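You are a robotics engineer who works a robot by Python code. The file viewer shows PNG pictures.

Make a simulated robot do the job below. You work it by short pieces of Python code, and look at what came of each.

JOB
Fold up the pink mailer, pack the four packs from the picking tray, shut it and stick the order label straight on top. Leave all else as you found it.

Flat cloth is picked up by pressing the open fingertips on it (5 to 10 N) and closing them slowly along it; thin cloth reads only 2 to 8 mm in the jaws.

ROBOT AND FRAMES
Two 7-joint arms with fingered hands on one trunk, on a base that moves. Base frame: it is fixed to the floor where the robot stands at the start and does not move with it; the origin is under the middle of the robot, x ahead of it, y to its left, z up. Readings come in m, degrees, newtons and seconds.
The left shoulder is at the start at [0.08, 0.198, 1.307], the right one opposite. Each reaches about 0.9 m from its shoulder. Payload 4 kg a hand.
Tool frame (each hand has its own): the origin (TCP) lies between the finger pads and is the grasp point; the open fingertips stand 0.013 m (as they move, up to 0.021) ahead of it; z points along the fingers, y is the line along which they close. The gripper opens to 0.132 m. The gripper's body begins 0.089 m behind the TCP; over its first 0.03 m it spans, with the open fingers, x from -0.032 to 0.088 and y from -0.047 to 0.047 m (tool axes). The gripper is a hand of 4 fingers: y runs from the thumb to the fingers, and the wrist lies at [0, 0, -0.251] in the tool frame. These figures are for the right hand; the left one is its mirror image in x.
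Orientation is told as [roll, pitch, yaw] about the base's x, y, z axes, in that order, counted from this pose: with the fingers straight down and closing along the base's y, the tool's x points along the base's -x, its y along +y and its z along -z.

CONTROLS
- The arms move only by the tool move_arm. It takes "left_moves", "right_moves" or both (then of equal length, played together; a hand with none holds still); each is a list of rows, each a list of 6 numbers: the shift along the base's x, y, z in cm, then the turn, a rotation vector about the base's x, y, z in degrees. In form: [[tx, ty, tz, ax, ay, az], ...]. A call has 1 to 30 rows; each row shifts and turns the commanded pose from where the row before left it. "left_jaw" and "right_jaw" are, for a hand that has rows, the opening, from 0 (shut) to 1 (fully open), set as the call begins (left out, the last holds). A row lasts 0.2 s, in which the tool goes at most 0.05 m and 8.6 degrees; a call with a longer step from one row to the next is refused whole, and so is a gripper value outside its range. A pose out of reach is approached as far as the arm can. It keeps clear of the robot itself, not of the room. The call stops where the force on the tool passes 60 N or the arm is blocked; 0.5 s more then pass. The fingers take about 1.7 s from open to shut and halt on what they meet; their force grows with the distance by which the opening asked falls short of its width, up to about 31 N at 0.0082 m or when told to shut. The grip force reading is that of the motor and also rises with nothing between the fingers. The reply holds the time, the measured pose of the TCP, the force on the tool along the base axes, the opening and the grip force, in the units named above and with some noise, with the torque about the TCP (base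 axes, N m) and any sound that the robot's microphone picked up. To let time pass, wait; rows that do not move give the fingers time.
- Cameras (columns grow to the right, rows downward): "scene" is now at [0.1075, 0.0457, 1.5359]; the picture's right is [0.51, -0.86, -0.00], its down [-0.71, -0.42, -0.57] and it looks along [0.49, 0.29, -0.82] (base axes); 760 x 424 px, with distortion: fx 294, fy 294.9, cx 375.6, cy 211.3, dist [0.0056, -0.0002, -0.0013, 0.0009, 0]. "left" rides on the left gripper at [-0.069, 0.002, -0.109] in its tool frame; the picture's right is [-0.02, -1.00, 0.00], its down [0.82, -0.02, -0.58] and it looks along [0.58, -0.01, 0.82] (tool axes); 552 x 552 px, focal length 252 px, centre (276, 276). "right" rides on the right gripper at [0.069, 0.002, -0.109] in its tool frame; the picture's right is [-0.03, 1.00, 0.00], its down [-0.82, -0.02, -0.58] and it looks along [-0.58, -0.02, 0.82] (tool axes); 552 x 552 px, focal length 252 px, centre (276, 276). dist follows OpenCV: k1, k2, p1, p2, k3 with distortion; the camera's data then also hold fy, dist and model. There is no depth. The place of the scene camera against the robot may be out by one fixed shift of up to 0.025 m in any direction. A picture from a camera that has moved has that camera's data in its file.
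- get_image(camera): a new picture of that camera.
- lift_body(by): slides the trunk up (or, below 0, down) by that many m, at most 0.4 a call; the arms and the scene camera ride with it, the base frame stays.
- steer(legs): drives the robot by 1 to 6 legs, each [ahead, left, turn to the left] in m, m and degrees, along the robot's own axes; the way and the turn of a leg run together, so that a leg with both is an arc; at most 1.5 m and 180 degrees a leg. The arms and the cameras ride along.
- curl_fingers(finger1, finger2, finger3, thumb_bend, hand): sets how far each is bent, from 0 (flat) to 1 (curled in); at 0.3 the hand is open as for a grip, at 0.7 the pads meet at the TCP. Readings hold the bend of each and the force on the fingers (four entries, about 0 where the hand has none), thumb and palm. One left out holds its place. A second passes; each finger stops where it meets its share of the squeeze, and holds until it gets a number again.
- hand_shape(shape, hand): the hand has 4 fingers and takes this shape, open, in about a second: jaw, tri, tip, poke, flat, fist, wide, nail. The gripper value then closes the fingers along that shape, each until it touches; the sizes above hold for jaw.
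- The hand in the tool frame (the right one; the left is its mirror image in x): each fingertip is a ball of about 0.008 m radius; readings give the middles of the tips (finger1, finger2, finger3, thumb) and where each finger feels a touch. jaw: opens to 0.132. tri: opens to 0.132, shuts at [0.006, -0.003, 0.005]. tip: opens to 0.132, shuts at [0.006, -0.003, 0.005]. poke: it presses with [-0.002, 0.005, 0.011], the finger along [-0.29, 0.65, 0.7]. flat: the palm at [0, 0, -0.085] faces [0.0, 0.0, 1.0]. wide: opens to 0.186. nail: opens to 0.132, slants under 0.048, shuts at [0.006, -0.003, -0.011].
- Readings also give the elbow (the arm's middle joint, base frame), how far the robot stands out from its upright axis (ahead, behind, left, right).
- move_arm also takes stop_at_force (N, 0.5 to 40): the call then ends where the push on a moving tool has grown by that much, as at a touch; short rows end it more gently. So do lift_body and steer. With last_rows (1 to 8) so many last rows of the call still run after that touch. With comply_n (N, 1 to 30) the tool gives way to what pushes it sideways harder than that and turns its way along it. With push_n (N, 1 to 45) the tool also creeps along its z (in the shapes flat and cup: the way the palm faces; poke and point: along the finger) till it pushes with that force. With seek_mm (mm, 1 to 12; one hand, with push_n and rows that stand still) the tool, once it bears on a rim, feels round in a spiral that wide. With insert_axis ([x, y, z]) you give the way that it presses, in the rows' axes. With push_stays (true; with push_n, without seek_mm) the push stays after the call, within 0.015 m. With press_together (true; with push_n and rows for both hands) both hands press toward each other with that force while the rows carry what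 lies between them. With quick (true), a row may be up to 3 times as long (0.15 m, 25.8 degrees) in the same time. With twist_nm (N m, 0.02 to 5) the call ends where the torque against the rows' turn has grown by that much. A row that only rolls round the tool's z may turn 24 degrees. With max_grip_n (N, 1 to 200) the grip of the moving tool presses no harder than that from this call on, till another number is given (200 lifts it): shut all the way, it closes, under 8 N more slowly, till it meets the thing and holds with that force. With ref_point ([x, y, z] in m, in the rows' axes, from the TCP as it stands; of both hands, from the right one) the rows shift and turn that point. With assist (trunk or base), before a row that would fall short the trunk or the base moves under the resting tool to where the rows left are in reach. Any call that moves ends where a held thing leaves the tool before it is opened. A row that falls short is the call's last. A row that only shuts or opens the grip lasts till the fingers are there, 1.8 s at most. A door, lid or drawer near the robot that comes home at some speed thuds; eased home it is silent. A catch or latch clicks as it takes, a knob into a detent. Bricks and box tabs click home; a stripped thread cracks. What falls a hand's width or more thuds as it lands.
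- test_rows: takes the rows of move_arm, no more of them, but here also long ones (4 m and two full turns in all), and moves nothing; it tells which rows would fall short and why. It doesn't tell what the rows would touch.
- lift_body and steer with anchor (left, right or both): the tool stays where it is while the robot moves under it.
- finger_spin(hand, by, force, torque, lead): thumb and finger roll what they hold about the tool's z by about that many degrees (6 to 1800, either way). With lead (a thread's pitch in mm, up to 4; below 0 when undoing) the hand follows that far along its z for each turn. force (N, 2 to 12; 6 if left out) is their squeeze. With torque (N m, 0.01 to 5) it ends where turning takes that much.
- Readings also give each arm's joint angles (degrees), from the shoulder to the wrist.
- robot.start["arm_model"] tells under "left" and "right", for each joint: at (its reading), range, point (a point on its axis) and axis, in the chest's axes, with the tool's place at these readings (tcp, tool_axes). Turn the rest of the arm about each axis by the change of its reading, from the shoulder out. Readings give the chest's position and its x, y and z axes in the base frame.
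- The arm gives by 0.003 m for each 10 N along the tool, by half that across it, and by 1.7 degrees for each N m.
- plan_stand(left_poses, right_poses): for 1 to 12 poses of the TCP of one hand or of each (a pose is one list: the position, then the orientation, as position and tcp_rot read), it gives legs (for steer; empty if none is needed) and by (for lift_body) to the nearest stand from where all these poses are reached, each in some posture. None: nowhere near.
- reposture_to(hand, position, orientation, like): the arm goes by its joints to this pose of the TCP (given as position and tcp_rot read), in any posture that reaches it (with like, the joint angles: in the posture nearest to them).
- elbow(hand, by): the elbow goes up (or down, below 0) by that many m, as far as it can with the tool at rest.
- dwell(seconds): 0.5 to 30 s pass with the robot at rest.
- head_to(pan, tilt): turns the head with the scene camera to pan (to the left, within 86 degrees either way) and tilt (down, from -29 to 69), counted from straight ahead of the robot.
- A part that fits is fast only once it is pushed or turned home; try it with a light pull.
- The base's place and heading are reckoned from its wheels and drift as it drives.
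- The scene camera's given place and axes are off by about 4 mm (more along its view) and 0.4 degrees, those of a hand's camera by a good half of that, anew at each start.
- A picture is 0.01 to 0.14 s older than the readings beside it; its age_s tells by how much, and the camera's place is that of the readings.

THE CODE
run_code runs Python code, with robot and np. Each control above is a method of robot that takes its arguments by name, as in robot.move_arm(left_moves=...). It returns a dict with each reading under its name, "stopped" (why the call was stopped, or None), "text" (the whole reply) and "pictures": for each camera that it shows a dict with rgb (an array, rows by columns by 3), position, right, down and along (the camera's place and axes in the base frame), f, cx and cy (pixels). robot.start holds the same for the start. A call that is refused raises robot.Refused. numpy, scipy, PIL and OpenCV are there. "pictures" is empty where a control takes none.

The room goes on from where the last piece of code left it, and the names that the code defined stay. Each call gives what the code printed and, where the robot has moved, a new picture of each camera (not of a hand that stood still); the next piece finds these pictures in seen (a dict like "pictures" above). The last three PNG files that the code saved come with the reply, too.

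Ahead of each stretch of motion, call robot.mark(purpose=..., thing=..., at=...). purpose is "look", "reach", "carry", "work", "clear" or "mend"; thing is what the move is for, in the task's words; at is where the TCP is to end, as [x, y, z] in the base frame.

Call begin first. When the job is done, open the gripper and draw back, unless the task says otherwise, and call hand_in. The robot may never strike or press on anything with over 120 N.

Request:
begin()

```text
The code runs in /workdir/runs/start0.
time_s: 0.0
left_position: [0.3957, 0.3524, 0.9722]
left_tcp_rot: [0.1, 0.0, 0.1]
left_wrist_force: [0.0, -0.4, -0.2]
left_moment: [0.0, -0.03, -0.01]
left_finger_gap: 0.1321
left_finger_force: 0.1
left_shape: jaw
left_bend: [0.3, 0.3, 0.3, 0.3]
left_finger forces: [0.0, 0.1, 0.0, 0.1, 0.1, 0.0]
left_fingertips: [[-0.0184, 0.0742, 0.0051], [0.0189, 0.0738, 0.0047], [0.018, -0.0739, 0.0053], [-0.0189, -0.0742, 0.0039]]
left_joint angles: [26.1, -36.5, 95.2, 58.8, 71.6, -161.1, 135.4]
left_elbow: [0.1341, 0.2248, 1.1148]
right_position: [0.4594, -0.0063, 0.972]
right_tcp_rot: [-0.1, 0.0, -0.1]
right_wrist_force: [0.4, -0.9, 0.4]
right_moment: [0.01, 0.05, 0.02]
right_finger_gap: 0.132
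right_finger_force: 0.1
right_shape: jaw
right_bend: [0.3, 0.3, 0.3, 0.3]
right_finger forces: [0.1, 0.1, 0.1, 0.0, 0.1, 0.0]
right_fingertips: [[0.0185, 0.0741, 0.0044], [-0.019, 0.074, 0.0048], [-0.0176, -0.0743, 0.0045], [0.0167, -0.0733, 0.0055]]
right_joint angles: [-26.7, -11.4, 79.2, 50.3, 105.8, 163.9, 42.4]
right_elbow: [0.2006, -0.1368, 1.1093]
trunk travel left (down, up): [-0.717, 0.123]
robot x, y, heading: [0.0029, -0.0001, 0.0]
stands out: [0.52, 0.275, 0.436, 0.288]
chest position: [0.0023, 0.0011, 1.3072]
chest axes: [[1.0, 0.0, -0.0017], [0.0, 1.0, -0.0008], [0.0017, 0.0008, 1.0]]
head pan, tilt: [30.7, 55.0]
at 0 s; pictures: scene, right, left
```

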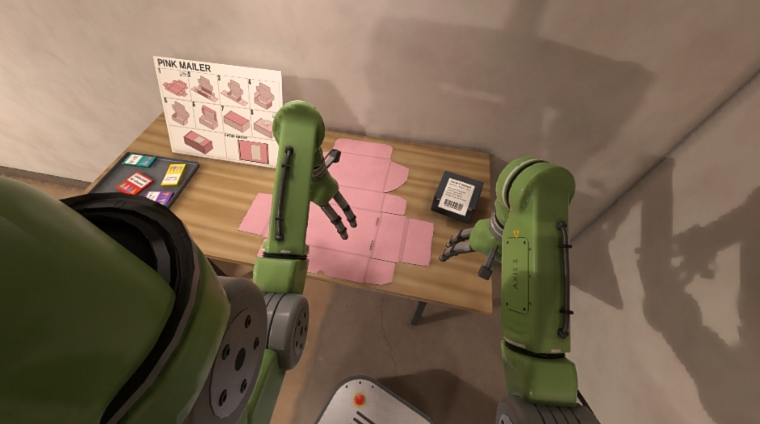

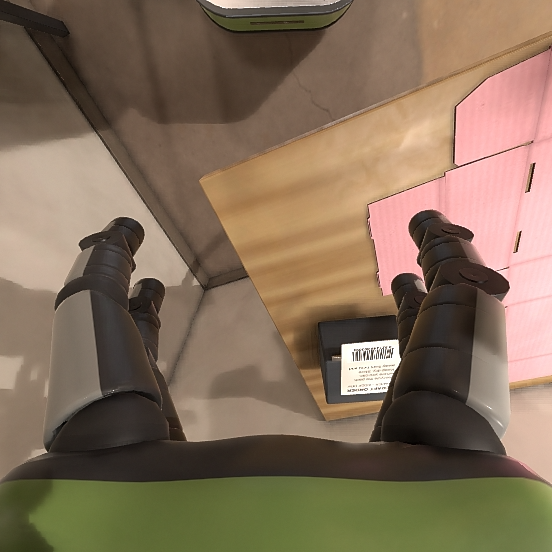

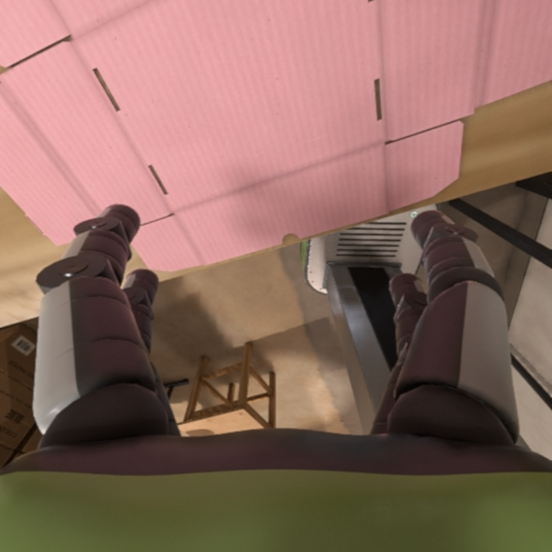

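```python
import numpy as np, cv2, json
from PIL import Image
print(robot.start.keys())
for k,v in robot.start['pictures'].items():
    print(k,{a:(b if a!='rgb' else b.shape) for a,b in v.items()})
print(robot.start['arm_model'])
im=robot.start['pictures']['scene']['rgb']
Image.fromarray(im).crop((140,45,300,175)).resize((1280,1040),Image.LANCZOS).save('a.png')
Image.fromarray(im).crop((70,120,510,320)).resize((1760,800),Image.LANCZOS).save('b.png')
print([m for m in dir(robot) if not m.startswith('_')])
```

```text
dict_keys(['stopped', 'text', 'time_s', 'left_position', 'left_tcp_rot', 'left_wrist_force', 'left_moment', 'left_finger_gap', 'left_finger_force', 'left_shape', 'left_bend', 'left_finger forces', 'left_fingertips', 'left_joint angles', 'left_elbow', 'right_position', 'right_tcp_rot', 'right_wrist_force', 'right_moment', 'right_finger_gap', 'right_finger_force', 'right_shape', 'right_bend', 'right_finger forces', 'right_fingertips', 'right_joint angles', 'right_elbow', 'trunk travel left (down, up)', 'robot x, y, heading', 'stands out', 'chest position', 'chest axes', 'head pan, tilt', 'pictures', 'arm_model'])
scene {'position': array([0.1075, 0.0457, 1.5359]), 'right': array([ 5.109e-01, -8.596e-01, -2.000e-04]), 'down': array([-0.7054, -0.4191, -0.5716]), 'along': array([ 0.4913,  0.2922, -0.8205]), 'f': 294.0, 'cx': 375.6, 'cy': 211.3, 'fy': 294.9, 'dist': array([ 0.0056, -0.0002, -0.0013,  0.0009,  0.    ]), 'model': 'radial', 'age_s': 0.017, 'rgb': (424, 760, 3)}
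right {'position': array([ 0.3892, -0.0051,  1.0822]), 'right': array([ 2.620e-02,  9.997e-01, -2.000e-04]), 'down': array([ 0.8165, -0.0212,  0.577 ]), 'along': array([ 0.5768, -0.0153, -0.8167]), 'f': 252.2, 'cx': 276.0, 'cy': 276.0, 'age_s': 0.047, 'rgb': (552, 552, 3)}
left {'position': array([0.4654, 0.3552, 1.0818]), 'right': array([ 0.0245, -0.9997, -0.0012]), 'down': array([-0.8156, -0.0206,  0.5782]), 'along': array([-0.5781, -0.0133, -0.8159]), 'f': 252.2, 'cx': 276.0, 'cy': 276.0, 'age_s': 0.033, 'rgb': (552, 552, 3)}
{'left': {'at': [26.13, -36.52, 95.21, 58.8, 71.56, -161.12, 135.41], 'range': [[-107.0, 107.0], [-66.0, 124.0], [-26.0, 95.0], [2.0, 147.0], [-164.0, 164.0], [-164.0, 164.0], [-172.0, 172.0]], 'point': [[0.0777, 0.1964, 0.1005], [0.0778, 0.1965, 0.0004], [-0.0117, 0.1526, -0.1347], [0.134, 0.2241, -0.1909], [0.2267, 0.2696, -0.1776], [0.3918, 0.3506, -0.0816], [0.392, 0.3507, -0.1516]], 'axis': [[-0.0017, -0.0008, 1.0], [0.4405, -0.8978, 0.0], [0.4405, -0.8978, 0.0], [0.4405, -0.8978, 0.0], [-0.7957, -0.3904, -0.4631], [-0.6188, -0.6088, 0.4964], [-0.0035, -0.0026, 1.0]], 'slides': [False, False, False, False, False, False, False], 'tcp': [0.3927, 0.3512, -0.3329], 'tool_axes': [[-1.0, 0.0007, -0.0035], [0.0007, 1.0, 0.0026], [0.0035, 0.0026, -1.0]]}, 'right': {'at': [-26.67, -11.42, 79.25, 50.28, 105.75, 163.91, 42.43], 'range': [[-107.0, 107.0], [-66.0, 124.0], [-26.0, 95.0], [2.0, 147.0], [-164.0, 164.0], [-164.0, 164.0], [-172.0, 172.0]], 'point': [[0.0777, -0.1986, 0.1002], [0.0778, -0.1985, 0.0001], [0.0484, -0.2133, -0.1646], [0.1996, -0.1374, -0.1943], [0.2917, -0.0911, -0.1798], [0.4551, -0.0091, -0.0818], [0.4552, -0.009, -0.1518]], 'axis': [[0.0017, 0.0008, -1.0], [0.4488, -0.8936, 0.0001], [0.4488, -0.8936, 0.0001], [0.4488, -0.8936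, 0.0001], [0.7874, 0.3955, 0.4728], [0.6405, 0.5847, -0.4979], [0.0028, 0.0008, -1.0]], 'slides': [False, False, False, False, False, False, False], 'tcp': [0.4558, -0.0089, -0.3331], 'tool_axes': [[-1.0, 0.0, -0.0028], [0.0, 1.0, 0.0008], [0.0028, 0.0008, -1.0]]}}
['Refused', 'start']
at 0 s; pictures: a.png, b.png
```

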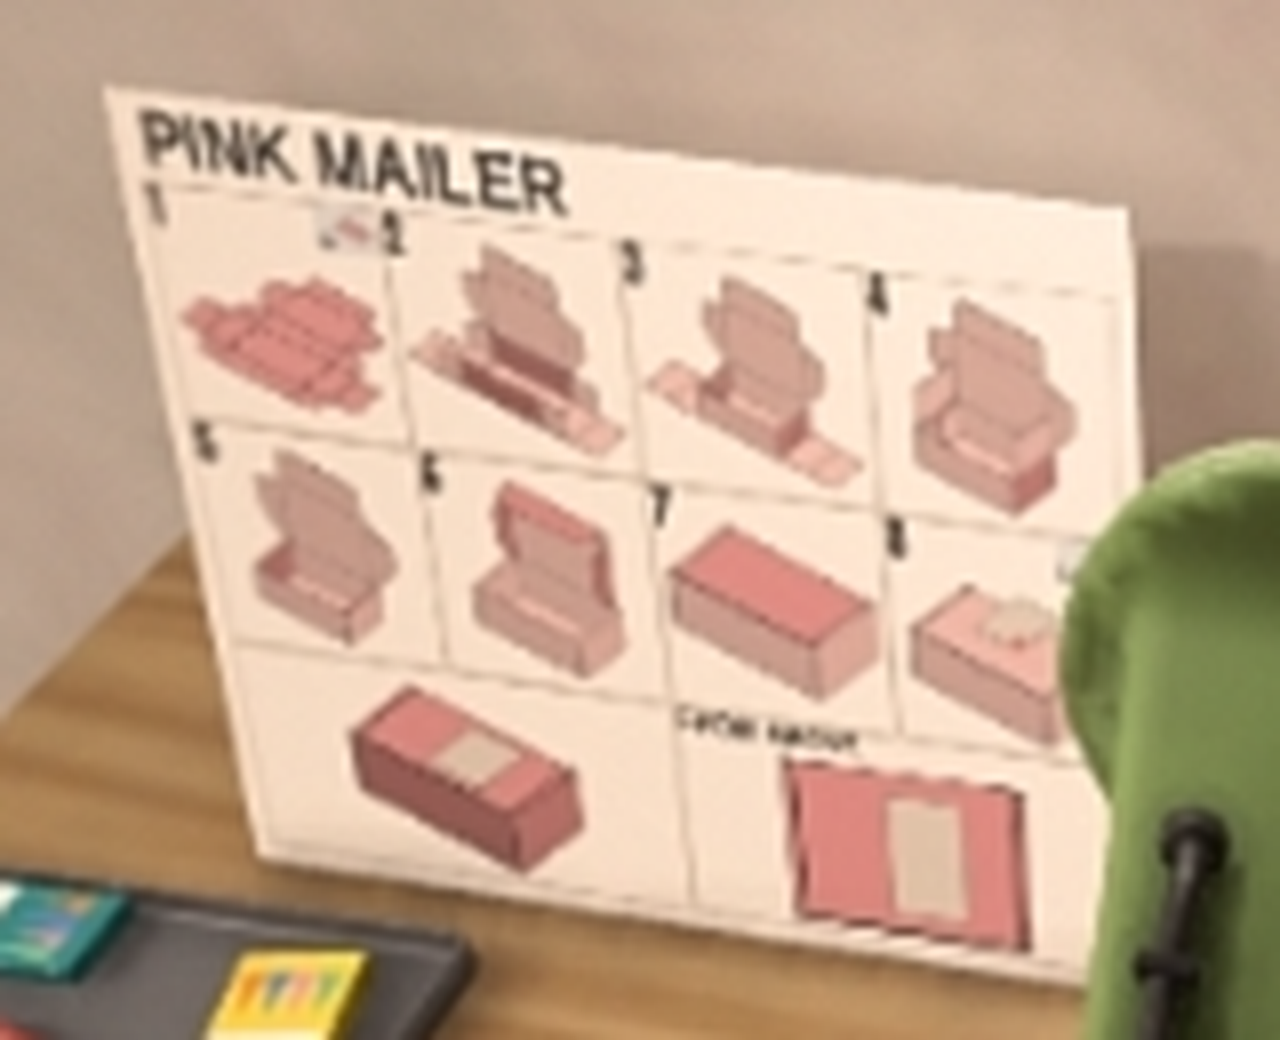

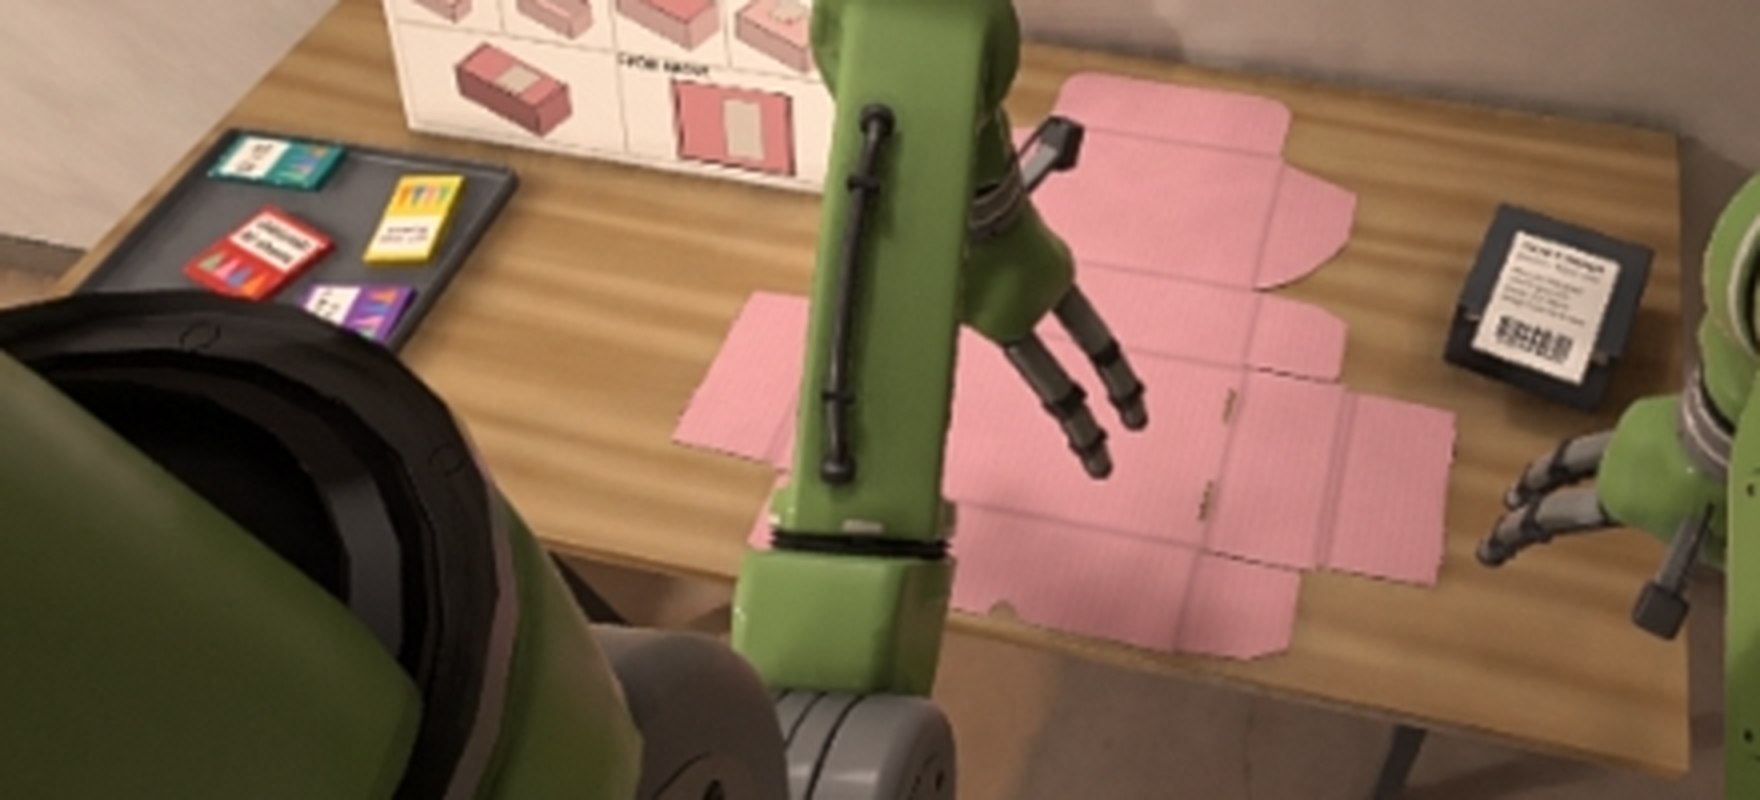

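```python
P0=robot.start['pictures']
def up(im,box,s,name,grid=True):
    x0,y0,x1,y1=box
    a=np.array(Image.fromarray(im).crop(box).resize((int((x1-x0)*s),int((y1-y0)*s)),Image.BICUBIC))
    if grid:
        st=20 if (x1-x0)<=300 else 50
        if (x1-x0)<=130: st=10
        for x in range((x0//st+1)*st,x1,st):
            X=int((x-x0+0.5)*s); cv2.line(a,(X,0),(X,10),(0,0,255),1); cv2.putText(a,str(x),(X-12,22),0,0.4,(0,0,255),1)
            for y in range((y0//st+1)*st,y1,st):
                Y=int((y-y0+0.5)*s); cv2.circle(a,(X,Y),1,(0,0,255),-1)
        for y in range((y0//st+1)*st,y1,st):
            Y=int((y-y0+0.5)*s); cv2.line(a,(0,Y),(10,Y),(0,0,255),1); cv2.putText(a,str(y),(12,Y+4),0,0.4,(0,0,255),1)
    Image.fromarray(a).save(name)
up(P0['left']['rgb'],(0,0,552,300),3,'a.png')
up(P0['right']['rgb'],(280,20,552,430),3,'b.png')
up(P0['scene']['rgb'],(290,120,510,320),6,'c.png')
```

```text
at 0 s; pictures: a.png, b.png, c.png
```

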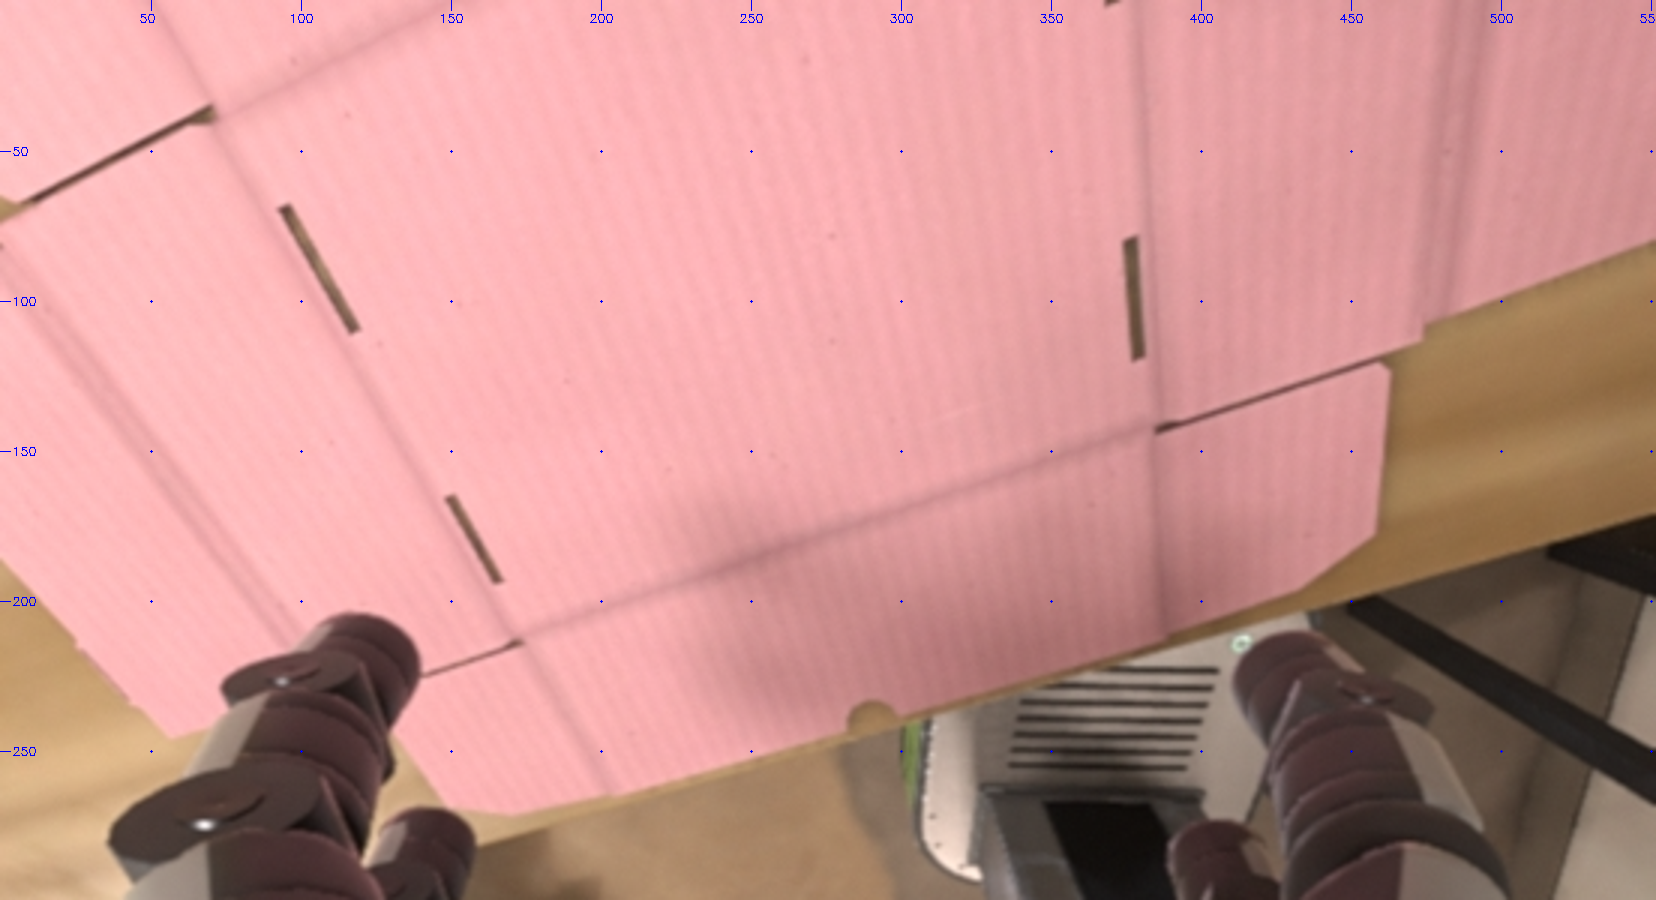

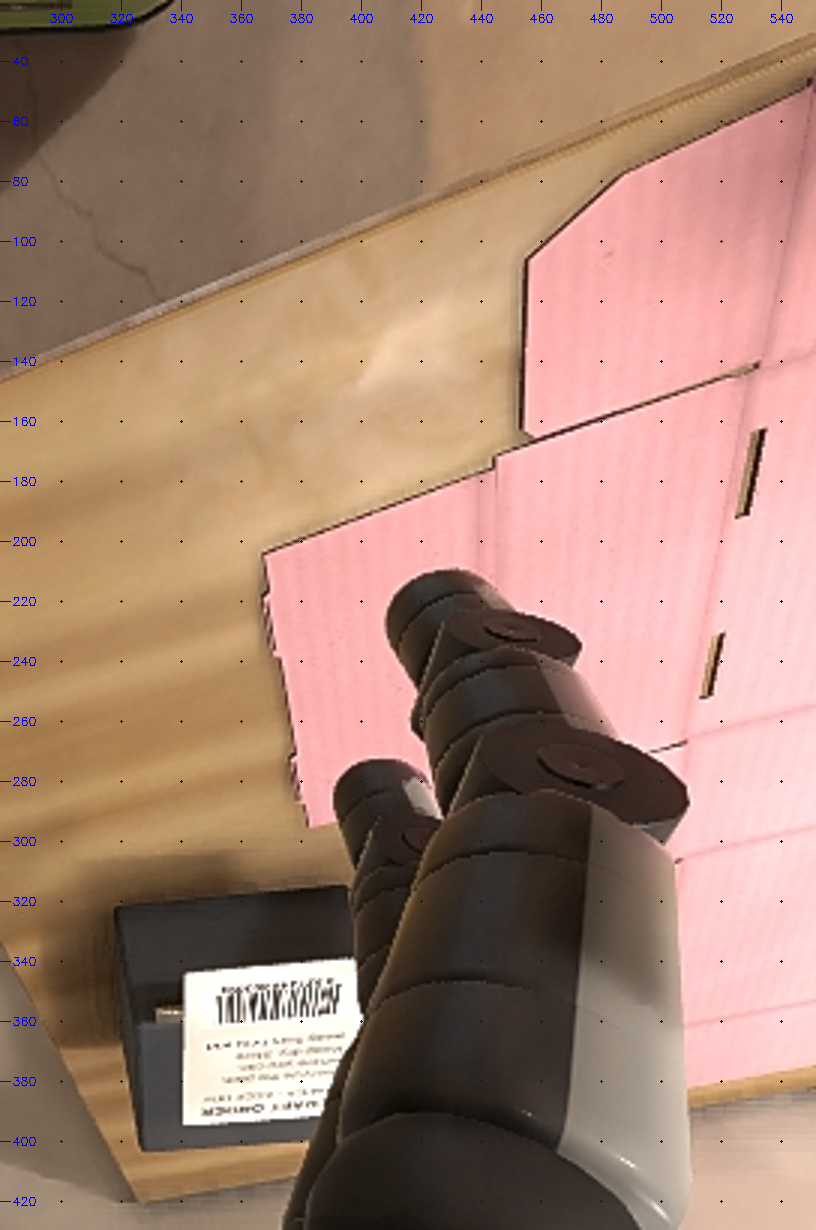

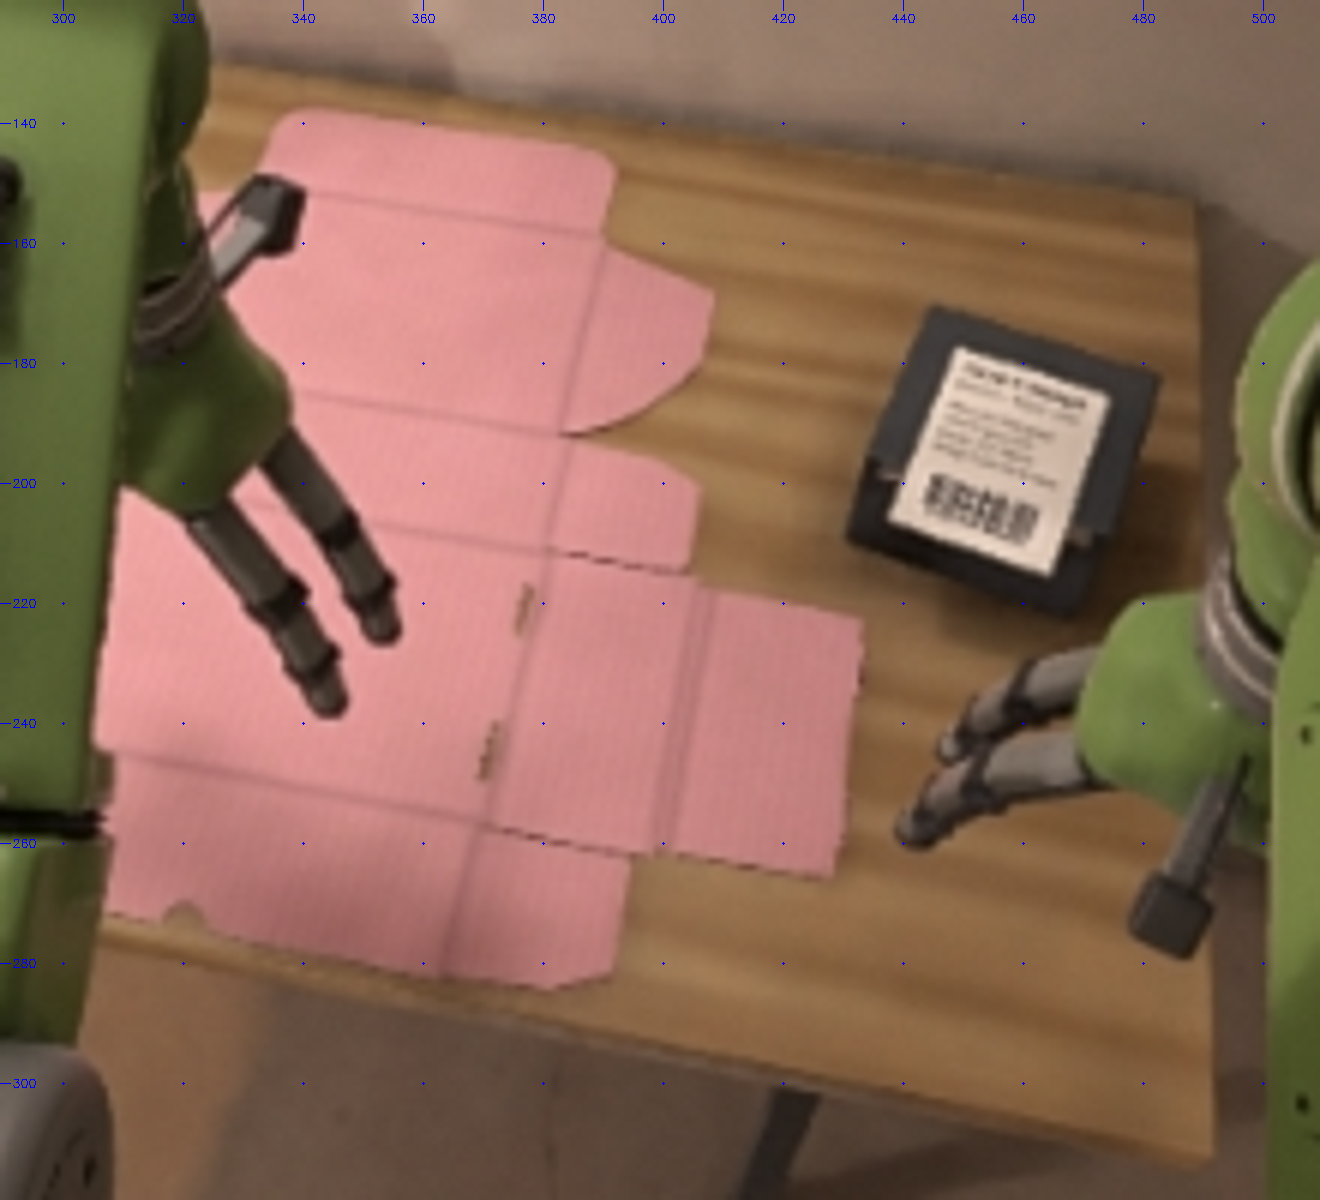

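```python
def ray(c,u,v):
    fy=c.get('fy',c['f'])
    if 'dist' in c:
        K=np.array([[c['f'],0,c['cx']],[0,fy,c['cy']],[0,0,1]])
        x,y=cv2.undistortPoints(np.array([[[u,v]]],float),K,np.array(c['dist']))[0,0]
    else: x,y=(u-c['cx'])/c['f'],(v-c['cy'])/fy
    d=x*np.array(c['right'])+y*np.array(c['down'])+np.array(c['along'])
    return np.array(c['position'],float),d/np.linalg.norm(d)
def proj(c,p):
    p=np.atleast_2d(p)-np.array(c['position'])
    q=np.stack([p@np.array(c['right']),p@np.array(c['down']),p@np.array(c['along'])],1)
    K=np.array([[c['f'],0,c['cx']],[0,c.get('fy',c['f']),c['cy']],[0,0,1]])
    return cv2.projectPoints(q,np.zeros(3),np.zeros(3),K,np.array(c.get('dist',np.zeros(5)),float))[0][:,0]
def tri(obs):
    A=np.zeros((3,3));b=np.zeros(3);R=[]
    for c,u,v in obs:
        o,d=ray(c,u,v);M=np.eye(3)-np.outer(d,d);A+=M;b+=M@o;R.append((o,M))
    p=np.linalg.solve(A,b)
    return p,[round(float(np.linalg.norm(M@(p-o))),4) for o,M in R]
def onz(c,u,v,z):
    o,d=ray(c,u,v);return o+d*(z-o[2])/d[2]
np.set_printoptions(precision=4,suppress=True,linewidth=150)
L,R_,S=P0['left'],P0['right'],P0['scene']
cor=[((463,124),(453.5,163.5),(395,264)),((458.5,178),(455,106),(391.5,281.5)),((433,196),(487,77.5),(381,284.5)),((379,119),(533,163),(370.3,249.7)),((376.5,79),(527,192),(372,240)),((474,113),(444.5,171.5),(398.5,261.5)),((385,143),(532.5,141.5),(370.5,257))]
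for l,r,s in cor:
    p,e=tri([(L,*l),(R_,*r)]);print(p,e,proj(S,p),s, tri([(L,*l),(R_,*r),(S,*s)]))
```

```text
[0.4492 0.1769 0.802 ] [0.0002, 0.0002] [[398.1238 256.3173]] (395, 264) (array([0.4432, 0.1761, 0.794 ]), [0.0065, 0.0088, 0.0137])
[0.3998 0.1595 0.802 ] [0.0002, 0.0002] [[395.1202 273.9528]] (391.5, 281.5) (array([0.3932, 0.1591, 0.7937]), [0.007, 0.0081, 0.0127])
[0.3799 0.1793 0.8022] [0.0004, 0.0004] [[384.889  276.4213]] (381, 284.5) (array([0.3725, 0.1792, 0.793 ]), [0.0075, 0.0087, 0.013])
[0.451  0.2582 0.8026] [0.0, 0.0] [[373.1264 242.3715]] (370.3, 249.7) (array([0.4453, 0.2581, 0.7941]), [0.006, 0.0089, 0.0132])
[0.4807 0.2681 0.8028] [0.0002, 0.0002] [[375.4657 233.0123]] (372, 240) (array([0.4751, 0.2688, 0.7947]), [0.0065, 0.0087, 0.0139])
[0.4576 0.1706 0.8016] [0.0004, 0.0004] [[401.5784 255.0757]] (398.5, 261.5) (array([0.4525, 0.1703, 0.7949]), [0.0064, 0.0069, 0.012])
[0.4311 0.2469 0.8023] [0.0001, 0.0001] [[372.9137 249.6816]] (370.5, 257) (array([0.4253, 0.2463, 0.7938]), [0.0055, 0.0089, 0.0124])
at 0 s; pictures: none, as the robot has not moved
```

```python
from scipy.optimize import least_squares
from scipy.spatial.transform import Rotation as Rot
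pts=[tri([(L,*l),(R_,*r)])[0] for l,r,s in cor]; uv=[s for l,r,s in cor]
# extra points seen by right + scene on plane
Z=0.8022
extra=[(onz(R_,367.5,203.5,Z),(428.3,265.5)),(onz(R_,383,295,Z),(433,222.7)),(onz(R_,508,267.5,Z),(381.5,211.3)),(onz(L,290,236,Z),(320,271.5)),(onz(R_,200.5,179.5,0.80),(491.5,313)),(onz(R_,327,420,0.80),(488.7,153))]
pts+= [e[0] for e in extra]; uv+=[e[1] for e in extra]
def shifted(c,s):
    d=dict(c); d['position']=np.array(c['position'])+s; return d
f=lambda s:(proj(shifted(S,s),np.array(pts))-np.array(uv)).ravel()
r=least_squares(f,np.zeros(3));print(r.x,r.fun.reshape(-1,2))
SH=r.x
def topview(c,z,o,ang,xr,yr,s=2000):
    # o origin, ang heading of the local x axis; picture: up=+x, right=-y
    ca,sa=np.cos(np.radians(ang)),np.sin(np.radians(ang))
    xs=np.arange(xr[1],xr[0],-1/s); ys=np.arange(yr[1],yr[0],-1/s)
    Y,X=np.meshgrid(ys,xs)
    W=np.stack([o[0]+ca*X-sa*Y,o[1]+sa*X+ca*Y,np.full_like(X,z)],-1).reshape(-1,3)
    p=W-np.array(c['position'])
    q=np.stack([p@np.array(c['right']),p@np.array(c['down']),p@np.array(c['along'])],1)
    zz=np.maximum(q[:,2],1e-3);x=q[:,0]/zz;y=q[:,1]/zz
    if 'dist' in c:
        k1,k2,p1,p2,k3=c['dist'];r2=x*x+y*y;rad=1+k1*r2+k2*r2*r2
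        x,y=x*rad+2*p1*x*y+p2*(r2+2*x*x),y*rad+p1*(r2+2*y*y)+2*p2*x*y
    u=(x*c['f']+c['cx']).reshape(X.shape).astype(np.float32);v=(y*c.get('fy',c['f'])+c['cy']).reshape(X.shape).astype(np.float32)
    a=cv2.remap(c['rgb'],u,v,cv2.INTER_CUBIC)
    st=0.05 if (yr[1]-yr[0])>0.45 else 0.02
    for x in np.arange(np.ceil(xr[0]/st)*st,xr[1],st):
        Y_=int(round((xr[1]-x)*s));cv2.putText(a,'%d'%round(x*1000),(2,Y_+4),0,0.4,(0,0,255),1)
        for y in np.arange(np.ceil(yr[0]/st)*st,yr[1],st):
            cv2.drawMarker(a,(int(round((yr[1]-y)*s)),Y_),(0,0,255),cv2.MARKER_CROSS,5,1)
    for y in np.arange(np.ceil(yr[0]/st)*st,yr[1],st):
        cv2.putText(a,'%d'%round(y*1000),(int(round((yr[1]-y)*s))-12,12),0,0.4,(0,0,255),1)
    return a
fr=onz(L,384.5,141.5,Z); fl=onz(L,173.5,213,Z); bl=onz(L,71,39,Z); br=onz(R_,508.5,267,Z)
print(fr,fl,bl,br,np.linalg.norm(fr-fl),np.linalg.norm(bl-fl),np.linalg.norm(br-fr))
print(np.degrees(np.arctan2(*(bl-fl)[[1,0]])),np.degrees(np.arctan2(*(br-fr)[[1,0]])),np.degrees(np.arctan2(*(fl-fr)[[1,0]]))-90)
O=(fr+fl+bl+br)/4;print(O)
ANG=np.degrees(np.arctan2(*(fl-fr)[[1,0]]))-90
Image.fromarray(topview(shifted(S,SH),Z,O,ANG,(-0.25,0.5),(-0.55,0.85),1200)).save('a.png')
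Image.fromarray(topview(L,Z,O,ANG,(-0.18,0.12),(-0.22,0.32),3000)).save('b.png')
Image.fromarray(topview(R_,Z,O,ANG,(-0.18,0.4),(-0.33,0.0),2500)).save('c.png')
```

```text
[0.0229 0.0027 0.0029] [[-0.0717 -0.1503]
 [ 0.2663  0.4941]
 [ 0.3886  0.036 ]
 [-0.5685 -0.1813]
 [ 0.1671 -0.0947]
 [-0.0656  1.0694]
 [-1.0371  0.0288]
 [ 0.2101  0.7248]
 [ 0.3614 -0.2036]
 [-0.6916 -0.4936]
 [ 1.1373  0.5356]
 [-0.2646 -1.2075]
 [ 0.1008 -0.7159]]
[0.4324 0.2477 0.8022] [0.3534 0.4712 0.8022] [0.5001 0.5237 0.8022] [0.5804 0.2982 0.8022] 0.237015695878635 0.1557516498971095 0.15630773884952234
19.715132152744154 18.831685228806393 19.4672876767727
[0.4666 0.3852 0.8022]
at 0 s; pictures: a.png, b.png, c.png
```

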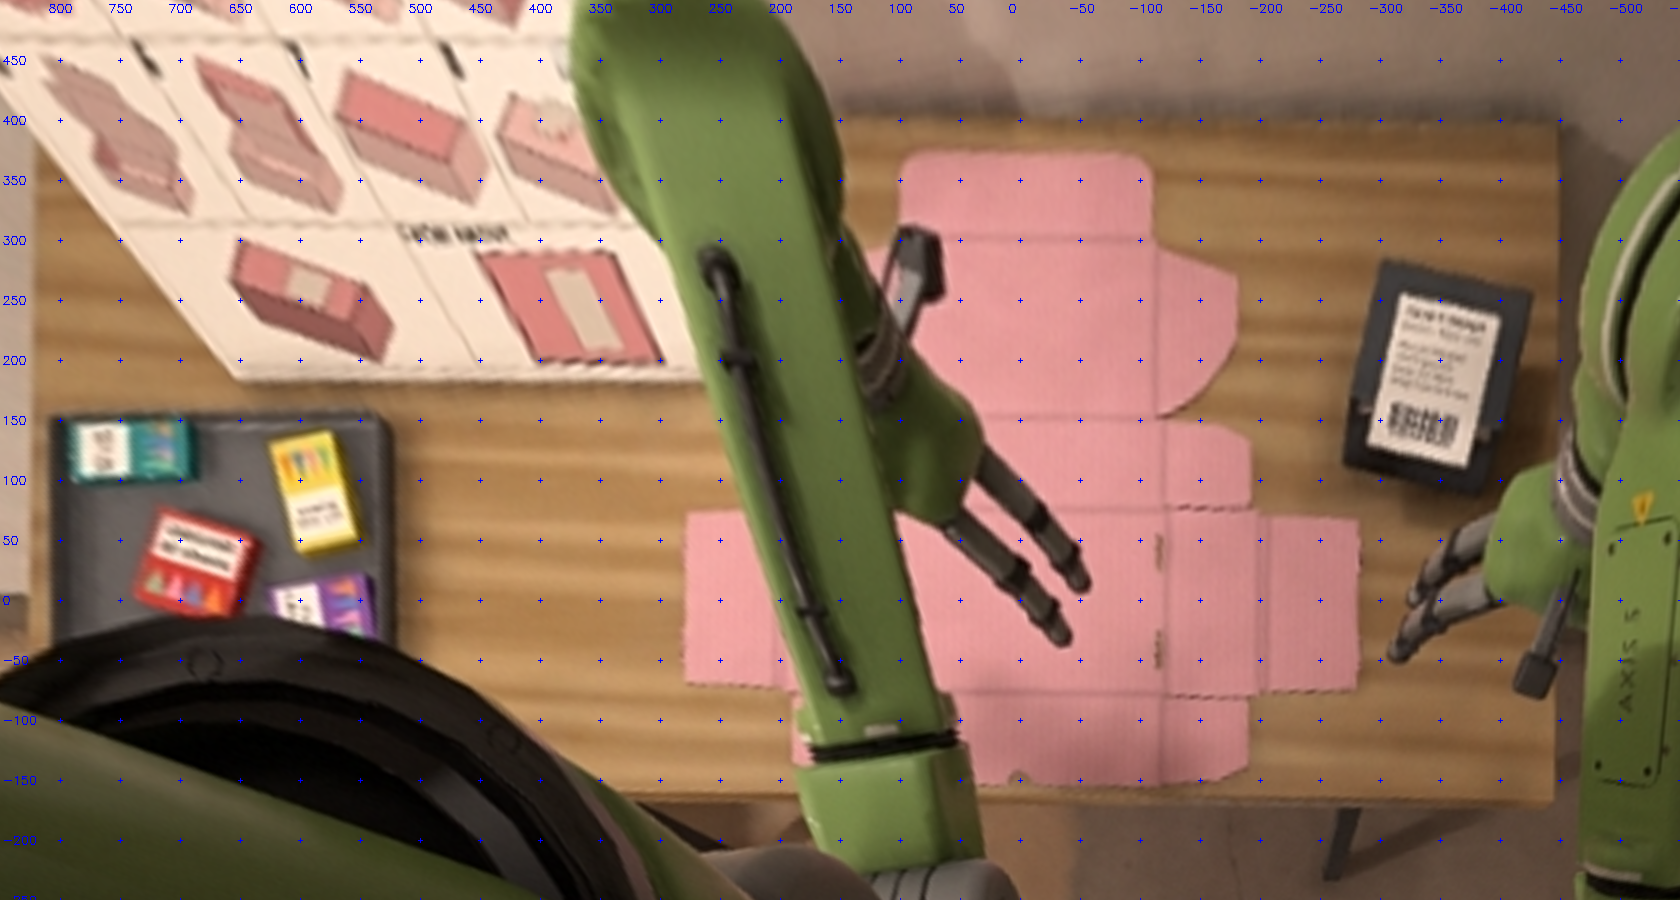

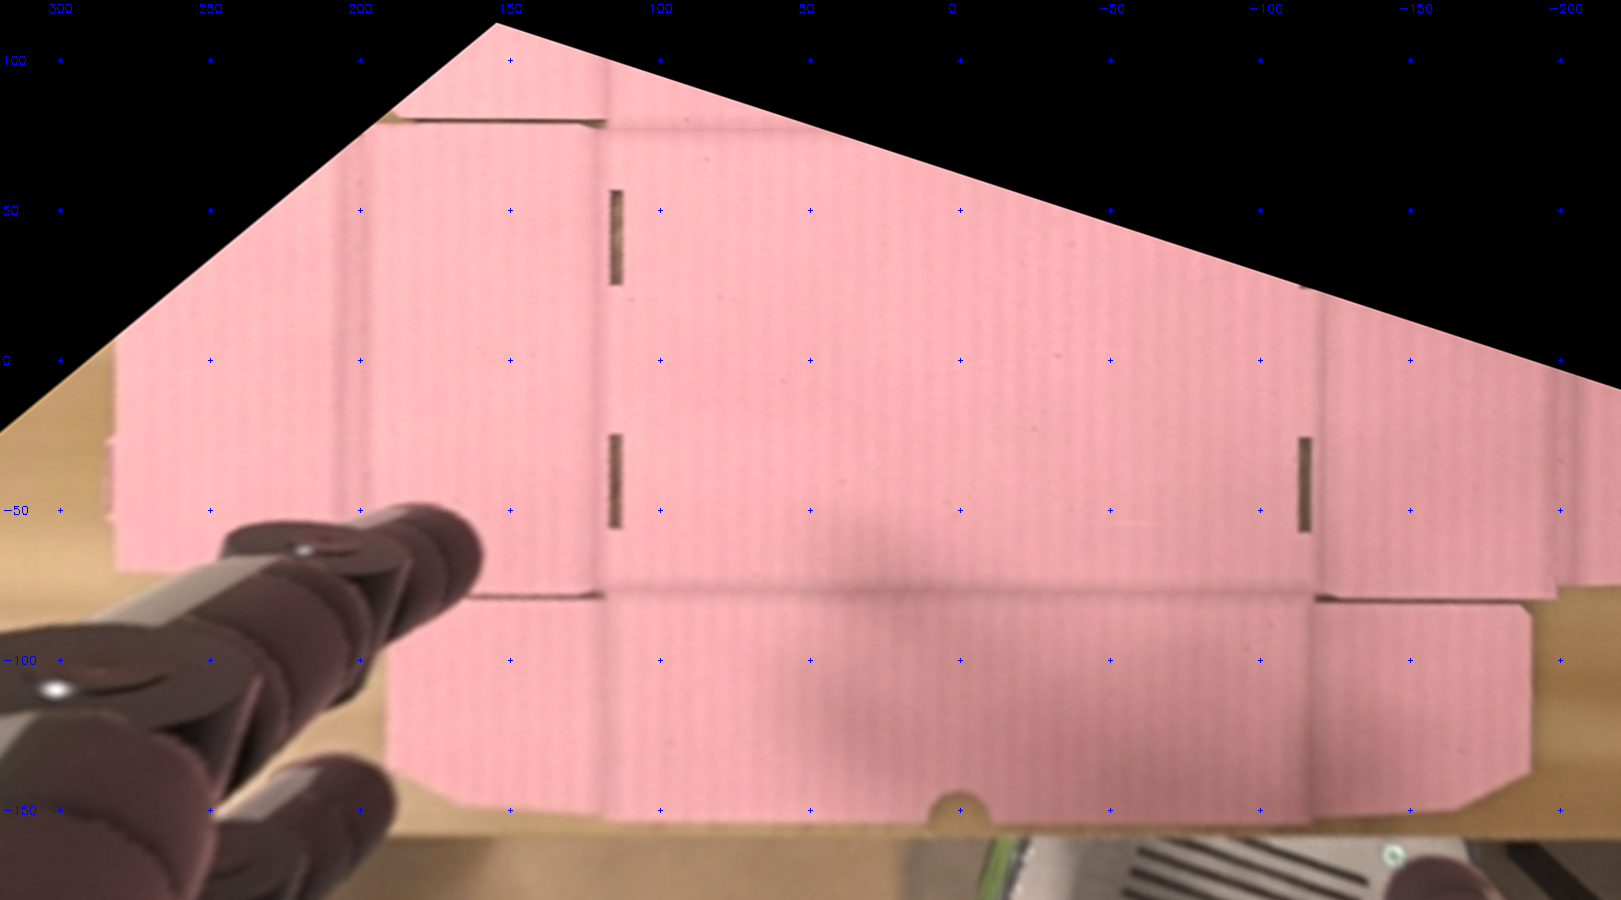

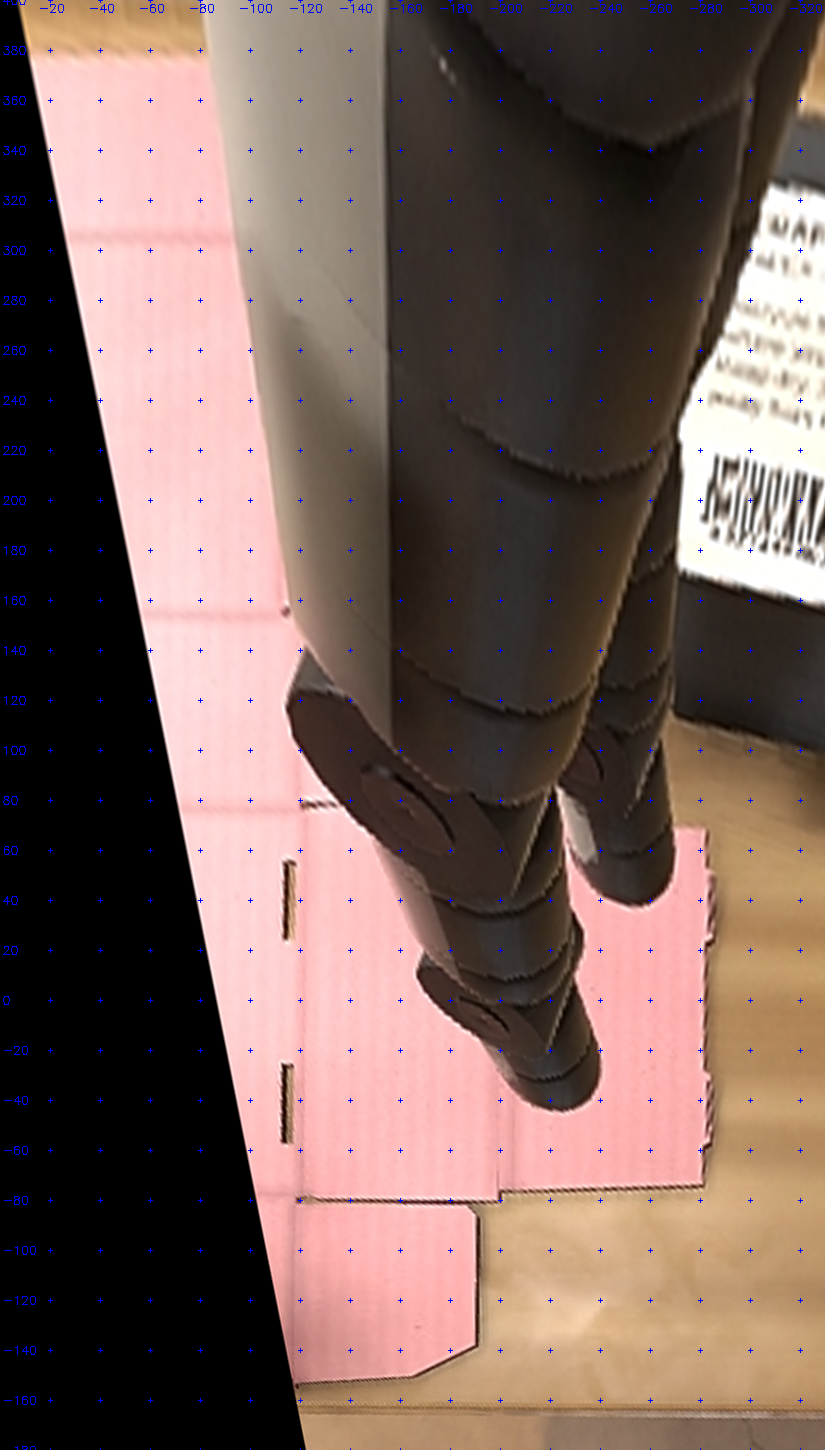

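```python
AM=robot.start['arm_model']
def fk(h,q,full=False):
    m=AM[h];R=np.eye(3);t=np.zeros(3);pts=[]
    for i in range(7):
        a=np.array(m['axis'][i]);a/=np.linalg.norm(a);p=np.array(m['point'][i])
        pts.append(R@p+t)
        Ri=Rot.from_rotvec(a*np.radians(q[i]-m['at'][i])).as_matrix()
        t=R@(p-Ri@p)+t;R=R@Ri
    T=R@np.array(m['tcp'])+t;A=R@np.array(m['tool_axes']).T
    return (T,A,pts) if full else (T,A)
R0=np.diag([-1.,1,-1])
def rpy2R(r): return Rot.from_euler('xyz',r,degrees=True).as_matrix()@R0
def R2rpy(R): return Rot.from_matrix(R@R0.T).as_euler('xyz',degrees=True)
print(fk('left',AM['left']['at']),rpy2R(robot.start['left_tcp_rot']))
for z in (0,0.1,0.2,0.3,0.35): print(z,onz(R_,280,31,z),onz(R_,280,6,z),onz(shifted(S,SH),358,399,z),onz(shifted(S,SH),352,377,z),onz(L,413,214,z))
print(tri([(shifted(S,SH),358,399),(L,413,214)]))
def toB(p): 
    a=np.radians(ANG);d=np.array(p)-O
    return np.array([np.cos(a)*d[0]+np.sin(a)*d[1],-np.sin(a)*d[0]+np.cos(a)*d[1],p[2]])
print('leg foot',toB(onz(shifted(S,SH),414,325,0)))
t=robot.test_rows(left_moves=[[0,0,-10,0,0,0]]);print(t)
```

```text
(array([ 0.3927,  0.3512, -0.3329]), array([[-1.    ,  0.0007,  0.0035],
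       [ 0.0007,  1.    ,  0.0026],
       [-0.0035,  0.0026, -1.    ]])) [[-1.     -0.0017 -0.    ]
 [-0.0017  1.      0.0017]
 [ 0.      0.0017 -1.    ]]
0 [0.2195 0.0115 0.    ] [0.1652 0.0124 0.    ] [0.1453 0.1485 0.    ] [0.2026 0.2179 0.    ] [ 0.0543 -0.2669  0.    ]
0.1 [0.2352 0.01   0.1   ] [0.1859 0.0108 0.1   ] [0.1443 0.142  0.1   ] [0.1979 0.2069 0.1   ] [ 0.0923 -0.2094  0.1   ]
0.2 [0.2509 0.0084 0.2   ] [0.2066 0.0092 0.2   ] [0.1433 0.1355 0.2   ] [0.1932 0.1959 0.2   ] [ 0.1303 -0.1519  0.2   ]
0.3 [0.2665 0.0069 0.3   ] [0.2273 0.0076 0.3   ] [0.1424 0.129  0.3   ] [0.1886 0.1849 0.3   ] [ 0.1683 -0.0944  0.3   ]
0.35 [0.2744 0.0061 0.35  ] [0.2376 0.0068 0.35  ] [0.1419 0.1258 0.35  ] [0.1862 0.1794 0.35  ] [ 0.1873 -0.0656  0.35  ]
(array([0.1991, 0.0775, 0.5381]), [0.0691, 0.0691])
leg foot [-0.0217 -0.3207  0.    ]
{'stopped': None, 'text': 'every row is in reach\nleft fingertips at the last pose, as now bent (base frame): [[0.413, 0.426, 0.868], [0.377, 0.426, 0.868], [0.377, 0.278, 0.868], [0.413, 0.278, 0.868]]', 'every row is in reach': '', 'left fingertips at the last pose, as now bent (base frame)': [[0.413, 0.426, 0.868], [0.377, 0.426, 0.868], [0.377, 0.278, 0.868], [0.413, 0.278, 0.868]], 'pictures': {}}
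at 0 s; pictures: scene
```

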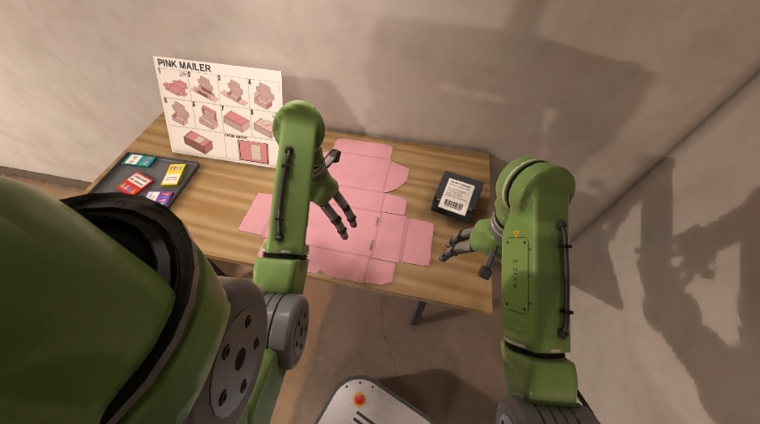

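```python
ANG=19.25
th=np.radians(ANG);D=0.47
tgt=O[:2]-D*np.array([np.cos(th),np.sin(th)])-np.array([0.003,0])
V=np.array([[np.sin(th)/th,-(1-np.cos(th))/th],[(1-np.cos(th))/th,np.sin(th)/th]])
leg=np.linalg.solve(V,tgt);print(tgt,leg)
robot.mark(purpose="reach",thing="pink mailer",at=[float(O[0]),float(O[1]),0.97])
r=robot.steer(legs=[[float(leg[0]),float(leg[1]),ANG]])
print(r['text'])
robot.mark(purpose="look",thing="pink mailer",at=[float(x) for x in r['right_position']])
r=robot.head_to(pan=0,tilt=58)
print(r['text'])
```

```text
[0.0199 0.2302] [0.0584 0.2247]
time_s: 2.4
left_position: [0.2767, 0.6956, 0.9711]
left_tcp_rot: [-0.1, 0.1, 19.3]
left_wrist_force: [0.1, -0.4, 0.1]
left_moment: [-0.01, -0.01, 0.02]
left_finger_gap: 0.1321
left_finger_force: 0.1
left_shape: jaw
left_bend: [0.3, 0.3, 0.3, 0.3]
left_finger forces: [0.0, 0.1, 0.1, 0.1, 0.0, 0.0]
left_fingertips: [[-0.0184, 0.0742, 0.0051], [0.0189, 0.0738, 0.0047], [0.018, -0.0739, 0.0053], [-0.0189, -0.0742, 0.0039]]
left_joint angles: [26.2, -36.4, 95.3, 58.5, 71.6, -161.2, 135.4]
left_elbow: [0.0724, 0.4895, 1.1167]
right_position: [0.4537, 0.376, 0.9717]
right_tcp_rot: [-0.2, 0.2, 19.2]
right_wrist_force: [-0.2, 0.1, 0.1]
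right_moment: [0.02, -0.01, 0.0]
right_finger_gap: 0.132
right_finger_force: 0.1
right_shape: jaw
right_bend: [0.3, 0.3, 0.3, 0.3]
right_finger forces: [0.1, 0.0, 0.0, 0.0, 0.1, 0.0]
right_fingertips: [[0.0185, 0.0741, 0.0044], [-0.019, 0.074, 0.0048], [-0.0176, -0.0743, 0.0045], [0.0167, -0.0733, 0.0055]]
right_joint angles: [-26.7, -11.3, 79.2, 50.1, 105.7, 163.9, 42.4]
right_elbow: [0.2565, 0.1653, 1.1129]
trunk travel left (down, up): [-0.717, 0.123]
robot x, y, heading: [0.0158, 0.2303, 19.3]
stands out: [0.521, 0.275, 0.438, 0.286]
chest position: [0.0218, 0.2321, 1.3075]
chest axes: [[0.9437, 0.3308, -0.002], [-0.3308, 0.9437, -0.0022], [0.0012, 0.0028, 1.0]]
head pan, tilt: [30.7, 55.0]
time_s: 3.7
left_position: [0.2753, 0.6935, 0.971]
left_tcp_rot: [0.0, 0.0, 19.3]
left_wrist_force: [-1.1, -0.1, -0.2]
left_moment: [0.02, 0.02, 0.02]
left_finger_gap: 0.1321
left_finger_force: 0.0
left_shape: jaw
left_bend: [0.3, 0.3, 0.3, 0.3]
left_finger forces: [0.0, 0.0, 0.0, 0.0, 0.0, 0.0]
left_fingertips: [[-0.0184, 0.0742, 0.0051], [0.0189, 0.0738, 0.0047], [0.018, -0.0739, 0.0053], [-0.0189, -0.0742, 0.0039]]
left_joint angles: [26.2, -36.4, 95.3, 58.5, 71.6, -161.2, 135.4]
left_elbow: [0.0724, 0.4895, 1.1167]
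right_position: [0.4544, 0.374, 0.9718]
right_tcp_rot: [-0.1, 0.2, 19.2]
right_wrist_force: [0.4, 0.5, 0.0]
right_moment: [0.0, -0.03, -0.02]
right_finger_gap: 0.132
right_finger_force: 0.0
right_shape: jaw
right_bend: [0.3, 0.3, 0.3, 0.3]
right_finger forces: [0.0, 0.0, 0.1, 0.0, 0.0, 0.0]
right_fingertips: [[0.0185, 0.0741, 0.0044], [-0.019, 0.074, 0.0048], [-0.0176, -0.0743, 0.0045], [0.0167, -0.0733, 0.0055]]
right_joint angles: [-26.7, -11.3, 79.2, 50.1, 105.7, 163.9, 42.4]
right_elbow: [0.255, 0.1658, 1.1129]
trunk travel left (down, up): [-0.717, 0.123]
robot x, y, heading: [0.0158, 0.2302, 19.3]
stands out: [0.52, 0.275, 0.436, 0.288]
chest position: [0.0202, 0.2317, 1.3064]
chest axes: [[0.9438, 0.3306, -0.0017], [-0.3306, 0.9438, -0.0009], [0.0013, 0.0014, 1.0]]
head pan, tilt: [0.1, 58.1]
at 4 s; pictures: scene, right, left
```

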